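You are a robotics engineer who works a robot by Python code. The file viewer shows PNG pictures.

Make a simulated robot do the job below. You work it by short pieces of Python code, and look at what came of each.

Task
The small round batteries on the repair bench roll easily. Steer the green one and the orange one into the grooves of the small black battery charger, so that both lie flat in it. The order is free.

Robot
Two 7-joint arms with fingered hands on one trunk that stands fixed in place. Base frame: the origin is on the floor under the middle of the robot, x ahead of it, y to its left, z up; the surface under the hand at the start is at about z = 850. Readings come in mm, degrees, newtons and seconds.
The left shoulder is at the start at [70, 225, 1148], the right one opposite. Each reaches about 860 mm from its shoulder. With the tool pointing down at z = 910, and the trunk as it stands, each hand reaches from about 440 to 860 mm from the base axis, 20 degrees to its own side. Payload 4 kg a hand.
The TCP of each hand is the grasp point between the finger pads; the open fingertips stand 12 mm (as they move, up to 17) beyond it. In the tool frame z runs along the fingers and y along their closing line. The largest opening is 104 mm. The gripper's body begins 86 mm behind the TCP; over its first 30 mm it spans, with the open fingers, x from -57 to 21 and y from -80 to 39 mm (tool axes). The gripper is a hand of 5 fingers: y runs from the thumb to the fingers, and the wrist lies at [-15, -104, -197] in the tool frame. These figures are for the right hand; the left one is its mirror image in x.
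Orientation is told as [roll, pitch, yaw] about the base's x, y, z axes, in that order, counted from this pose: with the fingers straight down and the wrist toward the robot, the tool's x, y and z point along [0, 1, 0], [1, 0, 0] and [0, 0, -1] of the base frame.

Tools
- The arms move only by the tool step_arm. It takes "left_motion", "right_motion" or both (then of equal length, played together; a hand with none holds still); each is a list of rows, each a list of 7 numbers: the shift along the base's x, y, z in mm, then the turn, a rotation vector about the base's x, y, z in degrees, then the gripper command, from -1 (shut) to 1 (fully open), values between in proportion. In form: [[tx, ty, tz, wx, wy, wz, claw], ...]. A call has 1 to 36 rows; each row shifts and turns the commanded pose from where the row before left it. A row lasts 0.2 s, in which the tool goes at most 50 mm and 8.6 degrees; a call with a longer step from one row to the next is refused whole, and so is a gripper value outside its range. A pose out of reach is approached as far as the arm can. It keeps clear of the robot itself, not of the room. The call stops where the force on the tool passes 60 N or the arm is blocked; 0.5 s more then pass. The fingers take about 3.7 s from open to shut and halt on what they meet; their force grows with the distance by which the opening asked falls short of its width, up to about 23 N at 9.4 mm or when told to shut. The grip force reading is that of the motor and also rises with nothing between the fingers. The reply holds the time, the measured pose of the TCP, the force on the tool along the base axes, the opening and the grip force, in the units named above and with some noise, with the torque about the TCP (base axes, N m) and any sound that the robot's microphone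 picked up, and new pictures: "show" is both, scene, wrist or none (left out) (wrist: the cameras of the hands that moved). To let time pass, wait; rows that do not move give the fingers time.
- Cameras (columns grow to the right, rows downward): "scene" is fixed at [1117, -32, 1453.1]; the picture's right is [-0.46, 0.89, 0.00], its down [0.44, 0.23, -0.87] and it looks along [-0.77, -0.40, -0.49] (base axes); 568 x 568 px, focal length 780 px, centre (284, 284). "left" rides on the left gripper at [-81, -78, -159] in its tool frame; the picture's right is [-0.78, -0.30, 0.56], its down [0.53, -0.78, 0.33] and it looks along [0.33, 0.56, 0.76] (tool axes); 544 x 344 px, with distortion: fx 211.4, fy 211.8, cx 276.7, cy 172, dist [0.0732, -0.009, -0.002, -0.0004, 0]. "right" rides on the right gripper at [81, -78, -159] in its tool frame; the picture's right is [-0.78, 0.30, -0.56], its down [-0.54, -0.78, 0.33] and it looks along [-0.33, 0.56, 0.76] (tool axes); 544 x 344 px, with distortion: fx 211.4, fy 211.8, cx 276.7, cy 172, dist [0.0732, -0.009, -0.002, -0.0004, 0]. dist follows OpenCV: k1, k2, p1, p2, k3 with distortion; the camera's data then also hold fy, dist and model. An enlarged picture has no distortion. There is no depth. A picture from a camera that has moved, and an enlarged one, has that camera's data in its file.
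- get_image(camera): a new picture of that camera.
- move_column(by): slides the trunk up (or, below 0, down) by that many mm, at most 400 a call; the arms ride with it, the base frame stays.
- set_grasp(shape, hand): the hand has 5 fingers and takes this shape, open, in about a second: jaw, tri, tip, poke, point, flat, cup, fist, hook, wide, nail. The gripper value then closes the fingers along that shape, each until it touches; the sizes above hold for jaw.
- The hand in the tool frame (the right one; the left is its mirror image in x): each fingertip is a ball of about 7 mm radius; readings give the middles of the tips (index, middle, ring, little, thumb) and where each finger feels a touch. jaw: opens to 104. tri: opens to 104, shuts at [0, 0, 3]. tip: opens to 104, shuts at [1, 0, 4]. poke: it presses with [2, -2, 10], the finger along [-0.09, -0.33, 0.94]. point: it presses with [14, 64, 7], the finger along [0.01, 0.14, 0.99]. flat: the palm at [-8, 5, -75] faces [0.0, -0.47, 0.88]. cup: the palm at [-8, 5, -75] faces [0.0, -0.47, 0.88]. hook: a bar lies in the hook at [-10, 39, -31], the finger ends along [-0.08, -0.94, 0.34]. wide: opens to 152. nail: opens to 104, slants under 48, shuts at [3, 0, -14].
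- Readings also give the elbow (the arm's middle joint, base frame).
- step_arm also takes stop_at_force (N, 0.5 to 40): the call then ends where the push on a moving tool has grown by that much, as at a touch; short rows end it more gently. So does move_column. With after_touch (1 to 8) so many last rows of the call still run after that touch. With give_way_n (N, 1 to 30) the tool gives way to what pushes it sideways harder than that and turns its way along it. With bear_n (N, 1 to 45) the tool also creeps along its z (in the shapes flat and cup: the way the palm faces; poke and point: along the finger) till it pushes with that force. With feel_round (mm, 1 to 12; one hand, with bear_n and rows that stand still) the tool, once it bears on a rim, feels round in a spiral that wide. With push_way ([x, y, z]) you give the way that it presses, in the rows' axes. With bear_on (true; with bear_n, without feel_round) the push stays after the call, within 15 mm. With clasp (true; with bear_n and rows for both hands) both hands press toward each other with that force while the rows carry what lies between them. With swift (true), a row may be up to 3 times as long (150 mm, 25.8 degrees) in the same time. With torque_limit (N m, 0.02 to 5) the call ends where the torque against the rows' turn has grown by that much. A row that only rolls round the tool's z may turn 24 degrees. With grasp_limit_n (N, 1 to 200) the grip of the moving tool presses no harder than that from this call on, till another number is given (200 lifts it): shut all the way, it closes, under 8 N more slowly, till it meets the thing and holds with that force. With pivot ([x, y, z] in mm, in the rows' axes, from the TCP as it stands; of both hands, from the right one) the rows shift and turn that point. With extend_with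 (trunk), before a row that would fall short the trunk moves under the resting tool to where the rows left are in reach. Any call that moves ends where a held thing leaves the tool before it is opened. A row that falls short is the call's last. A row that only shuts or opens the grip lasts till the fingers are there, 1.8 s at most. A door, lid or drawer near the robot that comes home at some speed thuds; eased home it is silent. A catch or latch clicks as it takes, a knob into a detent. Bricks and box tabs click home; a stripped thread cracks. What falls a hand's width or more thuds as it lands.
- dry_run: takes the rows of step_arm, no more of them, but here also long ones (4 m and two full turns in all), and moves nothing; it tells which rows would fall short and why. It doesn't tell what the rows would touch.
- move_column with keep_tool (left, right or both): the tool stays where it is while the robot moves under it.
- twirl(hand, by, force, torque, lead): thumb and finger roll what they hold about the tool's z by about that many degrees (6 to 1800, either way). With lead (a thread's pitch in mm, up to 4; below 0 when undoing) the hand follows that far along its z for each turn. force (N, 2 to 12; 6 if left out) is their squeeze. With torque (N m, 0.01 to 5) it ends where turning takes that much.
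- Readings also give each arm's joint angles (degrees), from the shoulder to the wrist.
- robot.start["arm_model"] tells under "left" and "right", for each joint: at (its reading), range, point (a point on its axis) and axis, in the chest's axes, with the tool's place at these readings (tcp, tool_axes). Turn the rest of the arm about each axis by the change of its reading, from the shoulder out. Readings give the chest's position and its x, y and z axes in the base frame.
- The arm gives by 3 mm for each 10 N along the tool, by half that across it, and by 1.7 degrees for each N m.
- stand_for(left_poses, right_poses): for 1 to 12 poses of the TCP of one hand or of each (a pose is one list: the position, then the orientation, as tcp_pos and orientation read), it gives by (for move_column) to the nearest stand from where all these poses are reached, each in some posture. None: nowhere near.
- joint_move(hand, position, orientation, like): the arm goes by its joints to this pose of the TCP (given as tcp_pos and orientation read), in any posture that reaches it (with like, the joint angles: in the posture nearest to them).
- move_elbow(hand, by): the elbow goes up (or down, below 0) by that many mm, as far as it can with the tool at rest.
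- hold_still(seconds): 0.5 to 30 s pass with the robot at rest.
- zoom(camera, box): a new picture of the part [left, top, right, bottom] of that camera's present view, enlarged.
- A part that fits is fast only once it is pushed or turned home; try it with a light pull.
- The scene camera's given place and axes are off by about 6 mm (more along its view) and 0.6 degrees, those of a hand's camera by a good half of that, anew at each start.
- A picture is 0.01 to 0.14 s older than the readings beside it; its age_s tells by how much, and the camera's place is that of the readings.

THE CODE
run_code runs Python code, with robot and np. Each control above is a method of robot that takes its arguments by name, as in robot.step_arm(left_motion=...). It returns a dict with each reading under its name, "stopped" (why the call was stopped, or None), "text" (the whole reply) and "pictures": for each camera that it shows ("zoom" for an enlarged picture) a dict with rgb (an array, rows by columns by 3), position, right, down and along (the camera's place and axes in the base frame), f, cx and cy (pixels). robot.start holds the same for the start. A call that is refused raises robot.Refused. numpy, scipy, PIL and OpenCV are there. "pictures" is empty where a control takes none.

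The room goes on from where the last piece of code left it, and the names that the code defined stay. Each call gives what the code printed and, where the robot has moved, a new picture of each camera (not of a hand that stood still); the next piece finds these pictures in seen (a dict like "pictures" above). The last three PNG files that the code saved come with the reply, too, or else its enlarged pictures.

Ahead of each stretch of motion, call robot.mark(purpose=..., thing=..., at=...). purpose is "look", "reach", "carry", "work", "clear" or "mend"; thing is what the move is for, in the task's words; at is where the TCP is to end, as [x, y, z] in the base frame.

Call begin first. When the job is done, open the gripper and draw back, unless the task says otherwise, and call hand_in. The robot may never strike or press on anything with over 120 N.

Request:
begin()

```text
The code runs in /workdir/runs/start0.
time_s: 0.0
left_tcp_pos: [525.5, -55.7, 1151.5]
left_orientation: [0.0, 0.0, 0.0]
left_wrist_force: [0.2, 0.5, -0.5]
left_torque: [0.01, 0.03, 0.01]
left_opening: 103.5
left_grip_force: 0.1
left_shape: jaw
left_fingertips: [[-6.1, 58.2, 2.4], [10.8, 58.5, 4.0], [27.3, 60.1, 0.0], [43.6, 57.6, -19.2], [0.1, -59.7, 2.4]]
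left_joint angles: [103.6, 6.8, -70.0, 89.2, 65.6, -105.4, 75.0]
left_elbow: [390.5, 245.4, 1231.9]
right_tcp_pos: [428.0, -451.1, 1064.5]
right_orientation: [0.0, -0.1, 0.0]
right_wrist_force: [0.8, 0.2, -0.5]
right_torque: [0.01, -0.03, 0.0]
right_opening: 103.8
right_grip_force: 0.1
right_shape: jaw
right_fingertips: [[5.9, 58.8, 2.8], [-11.1, 58.9, 4.3], [-28.1, 59.7, 0.1], [-42.9, 57.2, -19.1], [-0.6, -59.9, 2.2]]
right_joint angles: [29.3, 116.3, -25.0, 117.5, 102.0, -49.9, 18.9]
right_elbow: [18.4, -527.2, 1279.9]
trunk travel left (down, up): [-643.0, 297.0]
chest position: [-0.3, -0.1, 1148.4]
chest axes: [[1.0, 0.0002, -0.0002], [-0.0002, 1.0, 0.0002], [0.0002, -0.0002, 1.0]]
at 0 s; pictures: scene, right, left
```

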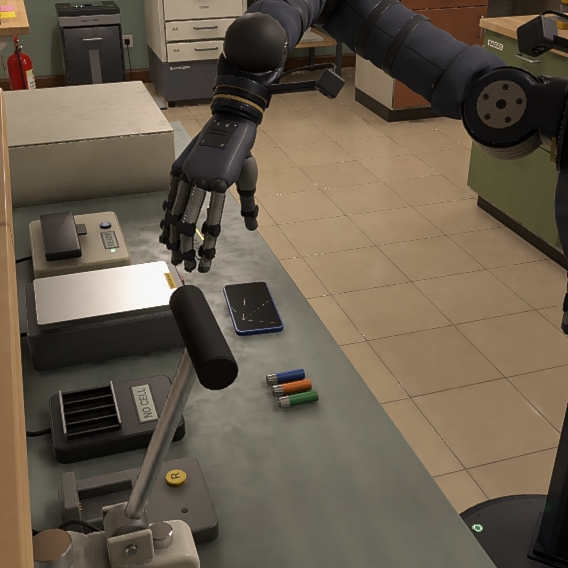

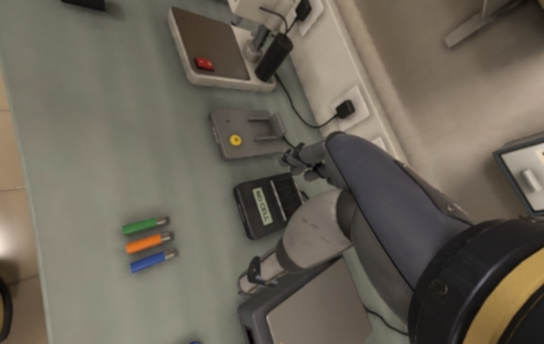

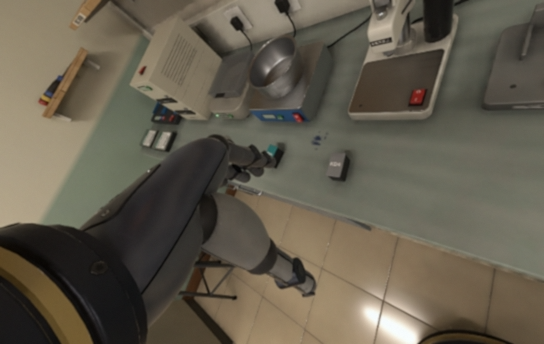

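```python
import numpy as np, cv2
from PIL import Image
S=robot.start
print(S.keys())
for k,p in S['pictures'].items():
    print(k,{a:b for a,b in p.items() if a!='rgb'})
print(S['arm_model'])
z1=robot.zoom(camera='scene',box=[245,345,340,440])
z2=robot.zoom(camera='scene',box=[35,340,195,500])
z3=robot.zoom(camera='scene',box=[45,365,140,460])
print({a:b for a,b in z1['pictures']['zoom'].items() if a!='rgb'})
print(z1['text'])
```

```text
dict_keys(['stopped', 'text', 'time_s', 'left_tcp_pos', 'left_orientation', 'left_wrist_force', 'left_torque', 'left_opening', 'left_grip_force', 'left_shape', 'left_fingertips', 'left_joint angles', 'left_elbow', 'right_tcp_pos', 'right_orientation', 'right_wrist_force', 'right_torque', 'right_opening', 'right_grip_force', 'right_shape', 'right_fingertips', 'right_joint angles', 'right_elbow', 'trunk travel left (down, up)', 'chest position', 'chest axes', 'pictures', 'arm_model'])
scene {'position': array([1117. ,  -32. , 1453.1]), 'right': array([-0.4565,  0.8897,  0.    ]), 'down': array([ 0.4404,  0.226 , -0.8689]), 'along': array([-0.7731, -0.3966, -0.495 ]), 'f': 780.3, 'cx': 284.0, 'cy': 284.0, 'age_s': 0.099}
right {'position': array([ 348. , -368.4, 1222.4]), 'right': array([ 0.2967, -0.7769,  0.5555]), 'down': array([-0.7769, -0.5346, -0.3327]), 'along': array([ 0.5554, -0.3328, -0.7621]), 'f': 211.4, 'cx': 276.7, 'cy': 172.0, 'fy': 211.8, 'dist': array([ 0.0732, -0.009 , -0.002 , -0.0004,  0.    ]), 'model': 'radial', 'age_s': 0.101}
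left {'position': array([ 447.2, -136.4, 1310.5]), 'right': array([-0.2971, -0.7771, -0.5549]), 'down': array([-0.7772,  0.5344, -0.3324]), 'along': array([ 0.5548,  0.3325, -0.7626]), 'f': 211.4, 'cx': 276.7, 'cy': 172.0, 'fy': 211.8, 'dist': array([ 0.0732, -0.009 , -0.002 , -0.0004,  0.    ]), 'model': 'radial', 'age_s': 0.114}
{'left': {'at': [103.56, 6.76, -69.96, 89.23, 65.59, -105.38, 74.98], 'range': [[-66.0, 170.0], [-23.0, 147.0], [-147.0, 147.0], [2.0, 144.0], [-164.0, 164.0], [-115.0, 115.0], [-172.0, 172.0]], 'point': [[69.8, 155.2, 0.0], [69.8, 225.2, 0.0], [165.4, 236.9, 23.1], [388.9, 245.4, 84.1], [412.2, 155.7, 124.6], [420.6, -40.6, 201.0], [453.7, -40.6, 157.1]], 'axis': [[0.0, -1.0, 0.0002], [-0.2346, 0.0002, 0.9721], [-0.9653, -0.1178, -0.233], [0.2597, -0.3405, -0.9037], [-0.04, 0.9312, -0.3624], [-0.7713, -0.2594, -0.5812], [-0.6019, 0.0001, 0.7986]], 'slides': [False, False, False, False, False, False, False], 'tcp': [525.1, -55.7, 3.8], 'tool_axes': [[-0.0001, 1.0, -0.0003], [1.0, 0.0001, 0.0], [0.0, -0.0003, -1.0]]}, 'right': {'at': [29.29, 116.25, -25.01, 117.52, 101.99, -49.94, 18.95], 'range': [[-66.0, 170.0], [-23.0, 147.0], [-147.0, 147.0], [2.0, 144.0], [-164.0, 164.0], [-115.0, 115.0], [-172.0, 172.0]], 'point': [[69.8, -154.8, 0.1], [69.8, -224.8, 0.1], [48.4, -313.6, 38.3], [17.9, -524.4, 129.7], [118.9, -517.4, 129.9], [322.4, -465.0, 113.4], [355.5, -465.0, 69.5]], 'axis': [[0.0, -1.0, 0.0002], [-0.8721, -0.0001, -0.4894], [-0.2165, -0.8968, 0.3859], [-0.0292, 0.401, 0.9156], [0.9654, 0.2486, -0.0781], [0.2594, -0.9458, 0.1956], [0.602, -0.0001, -0.7985]], 'slides': [False, False, False, False, False, False, False], 'tcp': [426.9, -450.0, -83.8], 'tool_axes': [[-0.0001, 1.0, -0.0001], [1.0, 0.0001, 0.0003], [0.0003, -0.0001, -1.0]]}}
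{'position': array([1117. ,  -32. , 1453.1]), 'right': array([-0.4565,  0.8897,  0.    ]), 'down': array([ 0.4404,  0.226 , -0.8689]), 'along': array([-0.7731, -0.3966, -0.495 ]), 'f': 4665.3, 'cx': 233.2, 'cy': -364.7, 'age_s': 0.099}
5.98 times; it has an f, cx and cy of its own
at 0 s; pictures: 002_zoom.png, 003_zoom.png, 004_zoom.png
```

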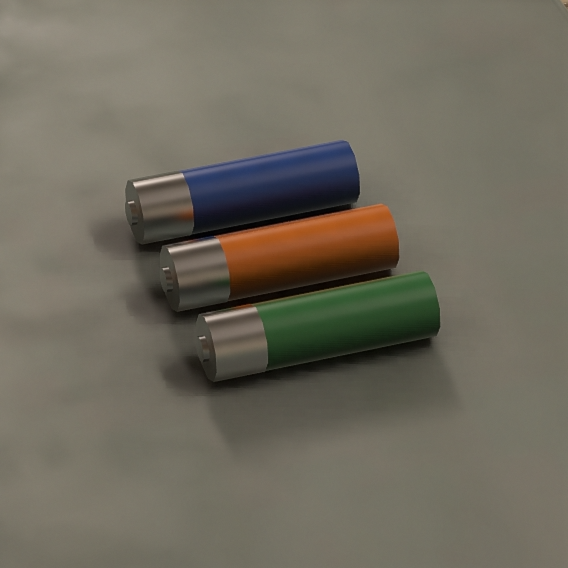

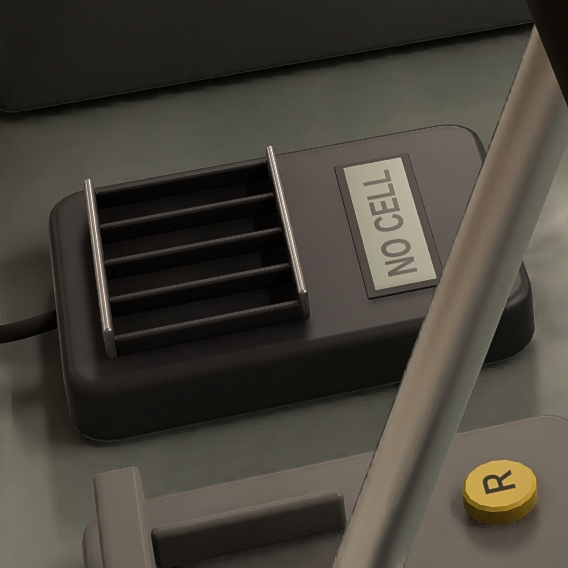

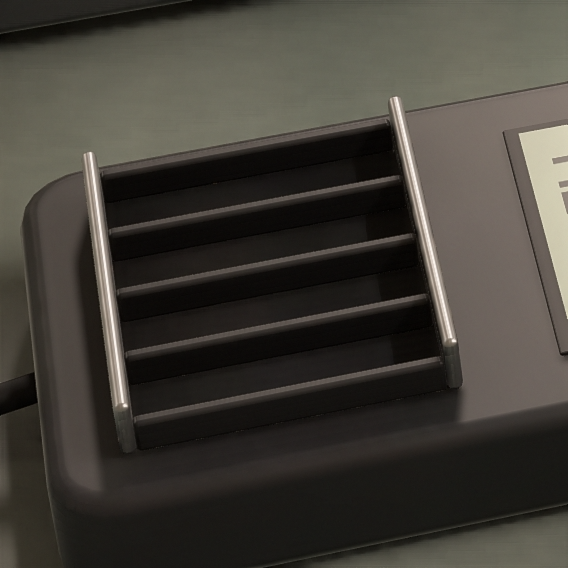

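```python
def ray(p,u,v):
    if 'dist' in p and p.get('dist') is not None:
        K=np.array([[p['f'],0,p['cx']],[0,p['fy'],p['cy']],[0,0,1]])
        x,y=cv2.undistortPoints(np.array([[[u,v]]],float),K,np.array(p['dist']))[0,0]
    else:
        x=(u-p['cx'])/p['f']; y=(v-p['cy'])/p.get('fy',p['f'])
    d=np.array(p['along'])+x*np.array(p['right'])+y*np.array(p['down'])
    return np.array(p['position'],float),d/np.linalg.norm(d)
def onz(p,u,v,z):
    o,d=ray(p,u,v); return o+d*(z-o[2])/d[2]
def tri(*obs):
    A=np.zeros((3,3));b=np.zeros(3);R=[]
    for p,u,v in obs:
        o,d=ray(p,u,v);M=np.eye(3)-np.outer(d,d);A+=M;b+=M@o;R.append((o,M))
    X=np.linalg.solve(A,b)
    return X,[round(float(np.linalg.norm(M@(X-o))),1) for o,M in R]
def proj(p,X):
    d=np.array(X,float)-p['position']
    c=np.array([d@p['right'],d@p['down'],d@p['along']])
    if p.get('dist') is not None:
        K=np.array([[p['f'],0,p['cx']],[0,p['fy'],p['cy']],[0,0,1]])
        return cv2.projectPoints(c[None],np.zeros(3),np.zeros(3),K,np.array(p['dist']))[0][0,0]
    return np.array([p['cx']+p['f']*c[0]/c[2],p['cy']+p.get('fy',p['f'])*c[1]/c[2]])
np.set_printoptions(precision=1,suppress=True)
sb=z1['pictures']['zoom']; sc=z3['pictures']['zoom']; sc2=z2['pictures']['zoom']
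rb=robot.zoom(camera='right',box=[105,205,195,285])['pictures']['zoom']
rc=robot.zoom(camera='right',box=[220,155,330,250])['pictures']['zoom']
ra=robot.zoom(camera='scene',box=[0,200,368,568])['pictures']['zoom']
for p in (rb,rc): print({a:b for a,b in p.items() if a!='rgb'},p['rgb'].shape)
```

```text
{'position': array([ 348. , -368.4, 1222.4]), 'right': array([ 0.3, -0.8,  0.6]), 'down': array([-0.8, -0.5, -0.3]), 'along': array([ 0.6, -0.3, -0.8]), 'f': 935.0, 'cx': 811.9, 'cy': -141.1, 'age_s': 0.101} (346, 544, 3)
{'position': array([ 348. , -368.4, 1222.4]), 'right': array([ 0.3, -0.8,  0.6]), 'down': array([-0.8, -0.5, -0.3]), 'along': array([ 0.6, -0.3, -0.8]), 'f': 775.4, 'cx': 278.0, 'cy': 62.0, 'age_s': 0.101} (346, 544, 3)
at 0 s; pictures: 005_zoom.png, 006_zoom.png, 007_zoom.png
```

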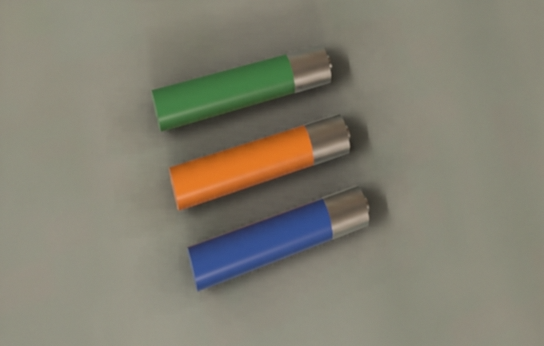

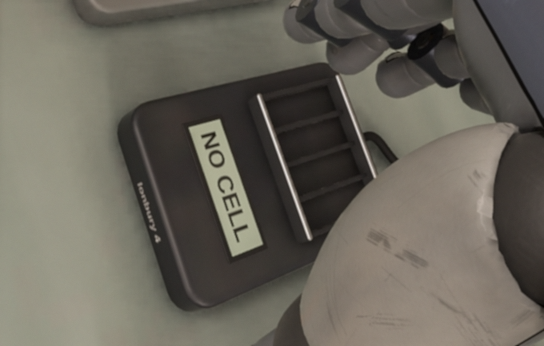

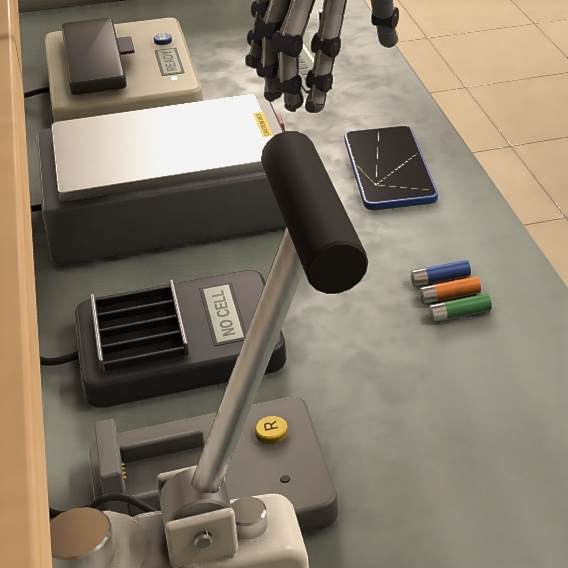

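```python
print('nubs')
for n,a,b in [('green',(202,349),(331,66)),('orange',(166,279),(349,135)),('blue',(131,212),(368,206))]:
    print(n,tri((sb,*a),(rb,*b)), onz(sb,*a,857),onz(rb,*b,857))
print('backs')
for n,a,b in [('green',(430,304),(157,110)),('orange',(389,236),(175,188)),('blue',(350,172),(194,269))]:
    print(n,tri((sb,*a),(rb,*b)), onz(sb,*a,857),onz(rb,*b,857))
print('plates')
print(tri((sc,450,342),(rc,259,95)),tri((sc,394,99),(rc,310,238)),tri((sc,123,406),(rc,338,76)))
l1=robot.zoom(camera='right',box=[160,0,330,110])['pictures']['zoom']
l2=robot.zoom(camera='left',box=[330,0,520,125])['pictures']['zoom']
l3=robot.zoom(camera='left',box=[344,0,544,200])['pictures']['zoom']
```

```text
nubs
green (array([ 428.3, -389.1,  838.4]), [3.2, 3.2]) [ 449.9 -381.3  857. ] [ 423.2 -385.2  857. ]
orange (array([ 409.9, -407.3,  837.7]), [3.2, 3.2]) [ 432.8 -398.7  857. ] [ 405.6 -402.5  857. ]
blue (array([ 391.5, -425.9,  836.8]), [3.2, 3.2]) [ 415.8 -416.1  857. ] [ 388.1 -420.   857. ]
backs
green (array([ 392.7, -351.5,  839.4]), [4.5, 4.5]) [ 415.4 -346.3  857. ] [ 388.9 -348.4  857. ]
orange (array([ 374.2, -370. ,  838.4]), [4.5, 4.5]) [ 398.4 -363.8  857. ] [ 371.2 -366.   857. ]
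blue (array([ 355.4, -388.7,  836.8]), [4.4, 4.4]) [ 381.7 -381.   857. ] [ 353.3 -383.8  857. ]
plates
(array([ 578.4, -519.5,  869.7]), [0.8, 0.8]) (array([ 518.6, -580.6,  867.4]), [0.3, 0.3]) (array([ 621.9, -563.7,  870.3]), [0.2, 0.2])
at 0 s; pictures: 008_zoom.png, 009_zoom.png, 010_zoom.png
```

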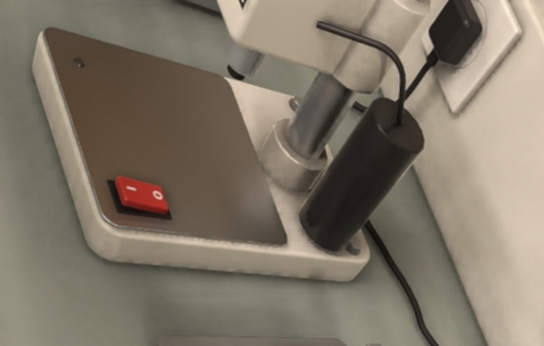

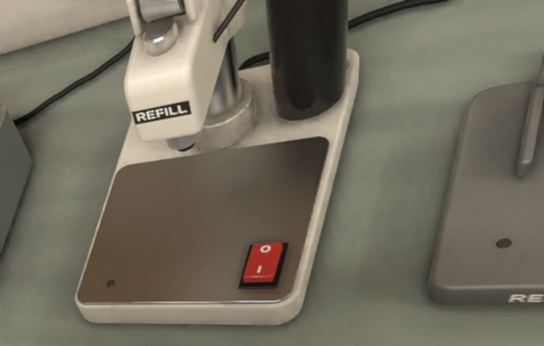

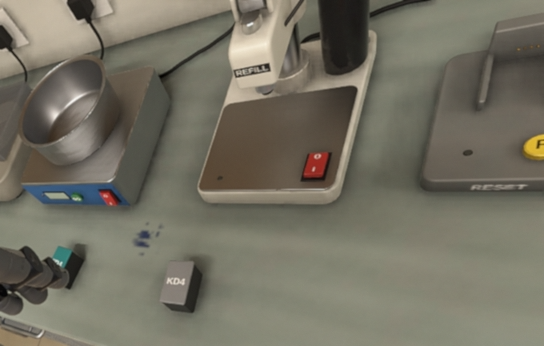

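```python
R0=S['pictures']['right']; L0=S['pictures']['left']; C0=S['pictures']['scene']
def sd(X): return np.array([(X[0]+X[1])/2**.5,(X[0]-X[1])/2**.5,X[2]])
def xy(s,d,z): return np.array([(s+d)/2**.5,(s-d)/2**.5,z])
print('press LED',tri((l1,79,63),(l2,111,284)))
print('switch O',tri((l1,157,195),(l2,265,249)),'I',tri((l1,131,188),(l2,260,270)))
print('plate corner',tri((l1,286,244),(l2,328,139)))
print('wall foot',sd(onz(R0,305,95,850)),sd(onz(R0,322,135,850)))
print('bench edge',sd(onz(R0,45,300,850)),sd(onz(R0,10,100,850)),sd(onz(C0,400,430,850)),sd(onz(C0,280,260,850)))
print('scale foot',sd(onz(ra,55,268,850)),sd(onz(ra,280,228,850)))
print('charger foot',sd(onz(ra,100,405,850)),sd(onz(ra,270,373,850)))
print('scale top',sd(tri((C0,163,262),(R0,268,317))[0]),tri((C0,163,262),(R0,268,317)))
Image.fromarray(R0['rgb']).resize((1632,1032),Image.LANCZOS).save('a.png')
Image.fromarray(C0['rgb']).resize((1136,1136),Image.LANCZOS).save('b.png')
print(robot.stand_for(right_poses=[[406,-367,862,0,0,-47],[580,-562,885,0,0,-45],[580,-562,950,0,0,-45],[388,-384,862,0,0,-47]])['text'])
print(robot.dry_run(right_motion=[[-22,84,-140,0,0,-47,0.4],[0,0,-62,0,0,0,0.4],[0,0,80,0,0,0,0],[170,-195,0,0,0,2,0],[0,0,-55,0,0,0,0]])['text'])
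```

```text
press LED (array([ 783.3, -203.7,  875.1]), [0.8, 0.8])
switch O (array([ 723.1, -291.6,  883.2]), [0.0, 0.0]) I (array([ 709.2, -279.1,  886.5]), [0.4, 0.4])
plate corner (array([ 777.6, -372.8,  874.5]), [0.0, 0.0])
wall foot [ 277.  1023.5  850. ] [ 141.9 1027.3  850. ]
bench edge [-19.2 448.  850. ] [225.1 449.9 850. ] [131.3 464.5 850. ] [-318.7  469.9  850. ]
scale foot [-115.5  867.4  850. ] [-116.2  675.3  850. ]
charger foot [ 66.9 843.6 850. ] [ 70.4 720.2 850. ]
scale top [-152.8  664.7  946.8] (array([ 361.9, -578. ,  946.8]), [25.4, 25.4])
by: 0.0
every row is in reach
right fingertips at the last pose, as now bent (base frame): [[620.0, -598.0, 884.0], [609.0, -611.0, 883.0], [597.0, -623.0, 887.0], [585.0, -632.0, 906.0], [533.0, -520.0, 885.0]]
at 0 s; pictures: scene, a.png, b.png
```

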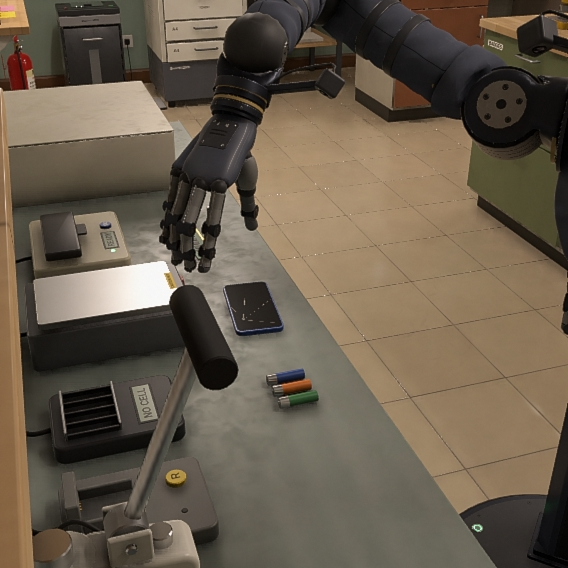

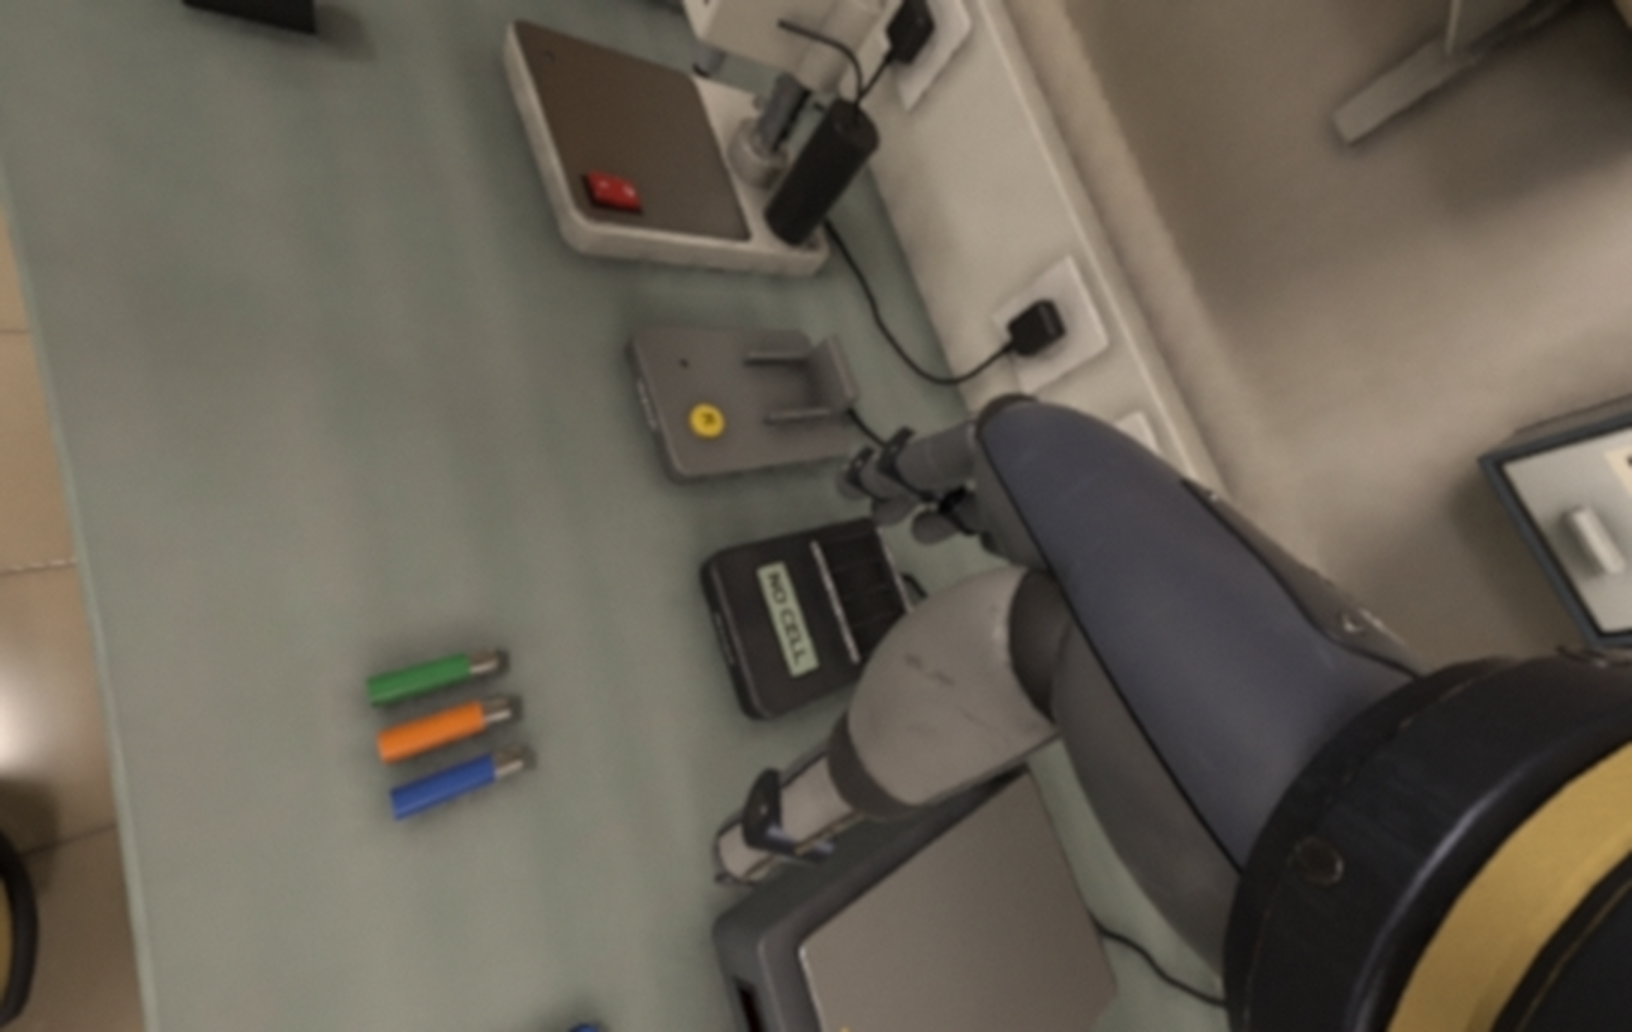

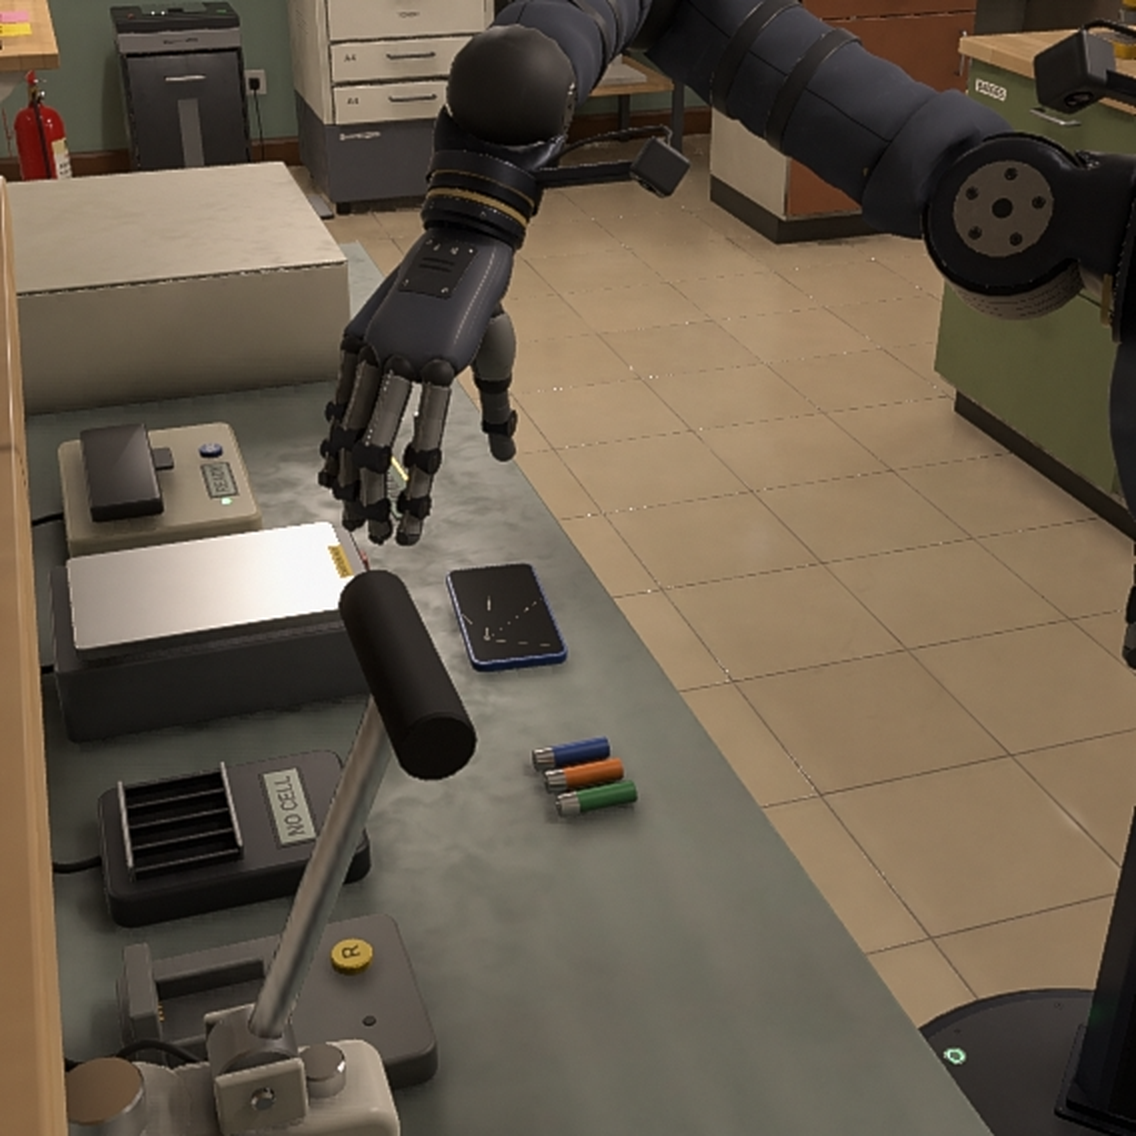

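```python
from scipy.spatial.transform import Rotation as Rot
B0=np.array([[0,1,0],[1,0,0],[0,0,-1.]]).T
def Rtool(r): return Rot.from_euler('xyz',r['right_orientation'],degrees=True).as_matrix()@B0
def claw(op): return float(np.clip(op/52-1,-1,1))
def ease(n):
    t=np.arange(n+1)/n; return 0.5-0.5*np.cos(np.pi*t)
def rows_to(r,pos,ori,c0,c1,n):
    dp=np.array(pos,float)-np.array(r['right_tcp_pos'])
    dw=(Rot.from_euler('xyz',ori,degrees=True)*Rot.from_euler('xyz',r['right_orientation'],degrees=True).inv()).as_rotvec(degrees=True) if ori is not None else np.zeros(3)
    e=ease(n)
    return [[*map(float,dp*(e[i+1]-e[i])),*map(float,dw*(e[i+1]-e[i])),float(c0+(c1-c0)*min(1,(i+1)/max(1,n-2)))] for i in range(n)]
def show(r):
    print('\n'.join(l for l in r['text'].split('\n') if not l.startswith('left') and not l.startswith('chest ax') and not l.startswith('trunk')))
robot.mark(purpose='reach',thing='green battery',at=[406,-367,862])
r=robot.set_grasp(shape='tip',hand='right'); show(r)
r=robot.step_arm(right_motion=rows_to(r,[406,-367,910],[0,0,-47],1,claw(70),10),show='both'); show(r)
r1=r
```

```text
time_s: 0.9
right_tcp_pos: [427.8, -451.2, 1064.5]
right_orientation: [0.0, -0.1, 0.0]
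right_wrist_force: [0.3, -0.3, -0.4]
right_torque: [0.0, -0.02, -0.02]
right_opening: 103.6
right_grip_force: 0.2
right_shape: tip
right_fingertips: [[0.0, 57.8, 2.2], [-8.5, -4.2, -42.2], [-25.4, -8.0, -49.8], [-35.9, -8.3, -55.9], [-0.6, -59.9, 2.2]]
right_joint angles: [29.3, 116.3, -25.0, 117.5, 102.0, -49.9, 19.0]
right_elbow: [18.4, -527.2, 1279.9]
chest position: [-0.4, -0.1, 1148.4]
time_s: 3.4
right_tcp_pos: [405.6, -365.4, 910.1]
right_orientation: [-0.1, 0.2, -46.9]
right_wrist_force: [-0.9, -0.2, 0.2]
right_torque: [0.0, -0.04, -0.01]
right_opening: 58.5
right_grip_force: 0.0
right_shape: tip
right_fingertips: [[1.2, 35.5, 5.3], [-9.2, -3.8, -48.9], [-24.7, -6.2, -57.6], [-36.4, -7.9, -62.6], [0.0, -33.2, 3.0]]
right_joint angles: [-33.6, 115.9, 15.3, 137.8, 53.3, -75.3, 120.2]
right_elbow: [166.6, -519.5, 1260.1]
right joints allow a turn about the tool's z of: [80.0, -360.0]
chest position: [-0.6, 0.0, 1147.0]
at 3 s; pictures: scene, right
```

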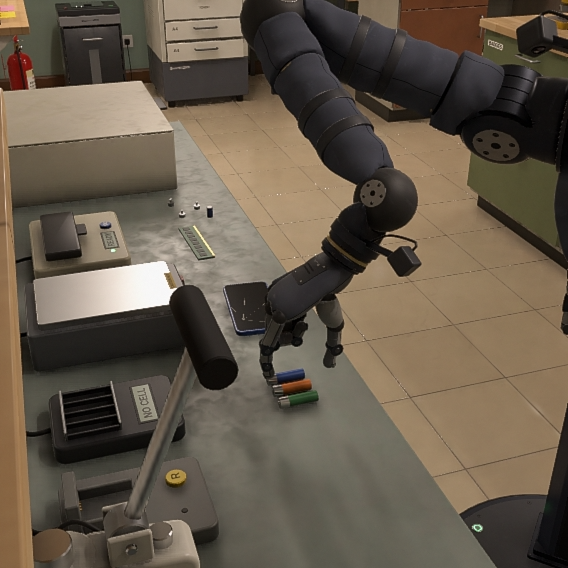

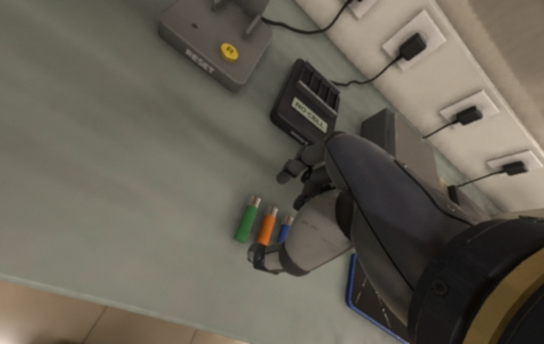

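```python
R1=seen['right']; C1=seen['scene']
g=robot.get_image(camera='right'); print(g['text'])
rb1=robot.zoom(camera='right',box=[215,155,325,280])['pictures']['zoom']
rb1b=robot.zoom(camera='right',box=[225,190,300,250])['pictures']['zoom']
sb1=robot.zoom(camera='scene',box=[250,325,345,420])['pictures']['zoom']
def up(p,name,k=2,box=None,gamma=1.0):
    a=p['rgb'] 
    if box: a=a[box[1]:box[3],box[0]:box[2]]
    a=(255*(a/255.)**gamma).astype(np.uint8)
    Image.fromarray(a).resize((a.shape[1]*k,a.shape[0]*k),Image.BICUBIC).save(name)
up(rb1,'a.png');up(rb1b,'b.png');up(sb1,'c.png')
for p in (rb1,rb1b): print({a:b for a,b in p.items() if a!='rgb'},p['rgb'].shape)
```

```text
taken
{'position': array([ 412.6, -251.8, 1069.3]), 'right': array([-0.4, -0.7,  0.6]), 'down': array([-0.9,  0.2, -0.3]), 'along': array([ 0.1, -0.6, -0.8]), 'f': 593.2, 'cx': 290.4, 'cy': 47.4, 'age_s': 0.108} (346, 544, 3)
{'position': array([ 412.6, -251.8, 1069.3]), 'right': array([-0.4, -0.7,  0.6]), 'down': array([-0.9,  0.2, -0.3]), 'along': array([ 0.1, -0.6, -0.8]), 'f': 1232.6, 'cx': 354.1, 'cy': -104.7, 'age_s': 0.108} (346, 544, 3)
at 4 s; pictures: a.png, b.png, c.png
```

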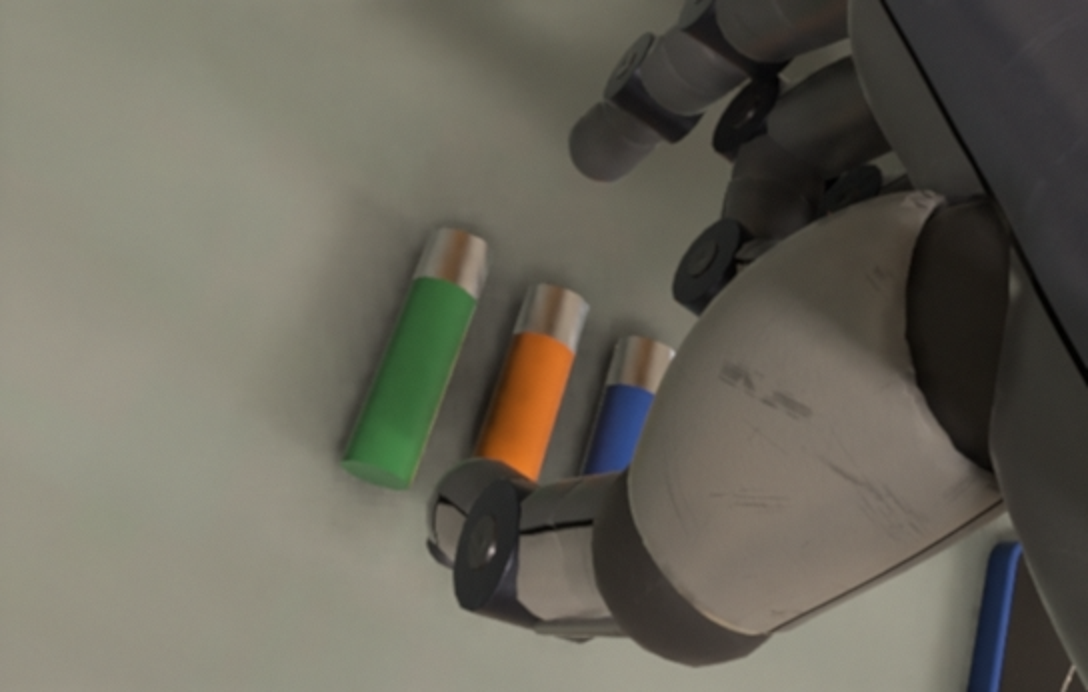

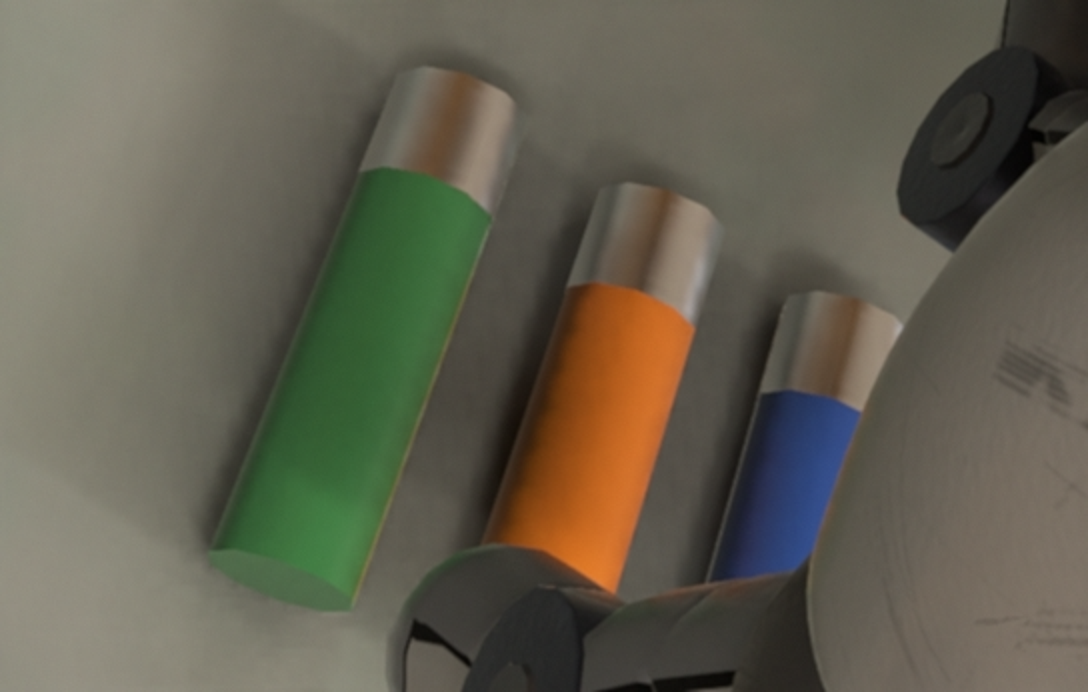

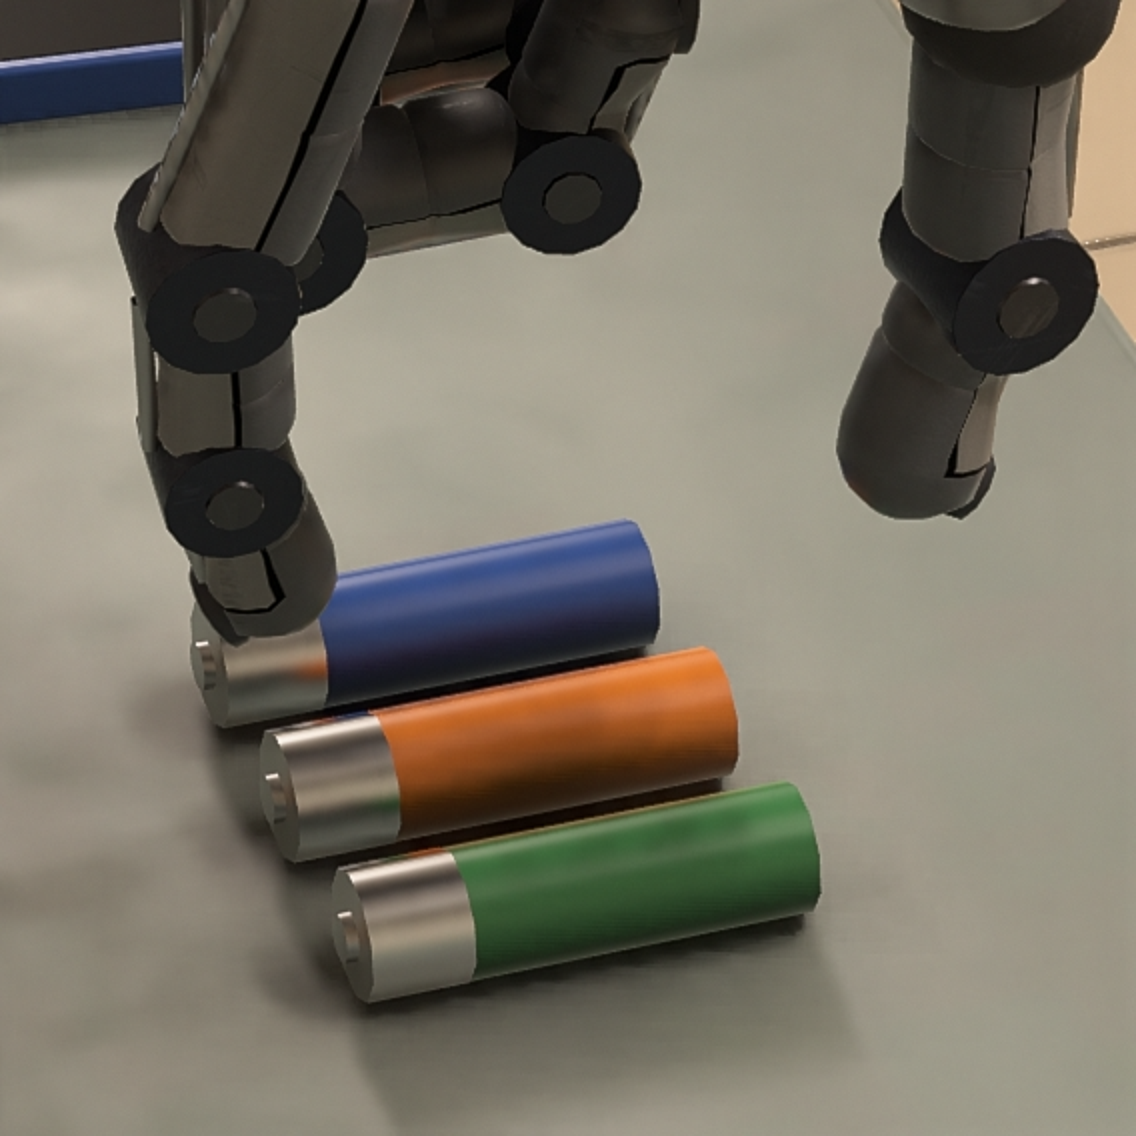

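```python
rc1=robot.zoom(camera='right',box=[265,55,350,145])['pictures']['zoom']
up(rc1,'a.png',k=3,box=[100,0,444,346],gamma=0.7);up(rc,'b.png',k=3,box=[100,0,444,346],gamma=0.7);up(sc2,'c.png',gamma=0.7)
def tips(r):
    return np.array(r['right_tcp_pos'])+np.array(r['right_fingertips'])@Rtool(r).T
T=tips(r1);print(T)
for p in (rb1,sb1): print(proj(p,T[0])*2,proj(p,T[4])*2)
print(tri((rb1b,141,289.5),(rb,157,110)))
```

```text
[[ 430.7 -390.5  904.7]
 [ 396.5 -369.   959. ]
 [ 383.5 -377.8  967.8]
 [ 373.9 -384.6  972.8]
 [ 382.9 -341.2  907.2]]
[610.7 142.2] [495.5 511.7]
[350.7 431.4] [990.1 298.3]
(array([ 389.5, -348.5,  855.6]), [0.4, 0.4])
at 4 s; pictures: a.png, b.png, c.png
```

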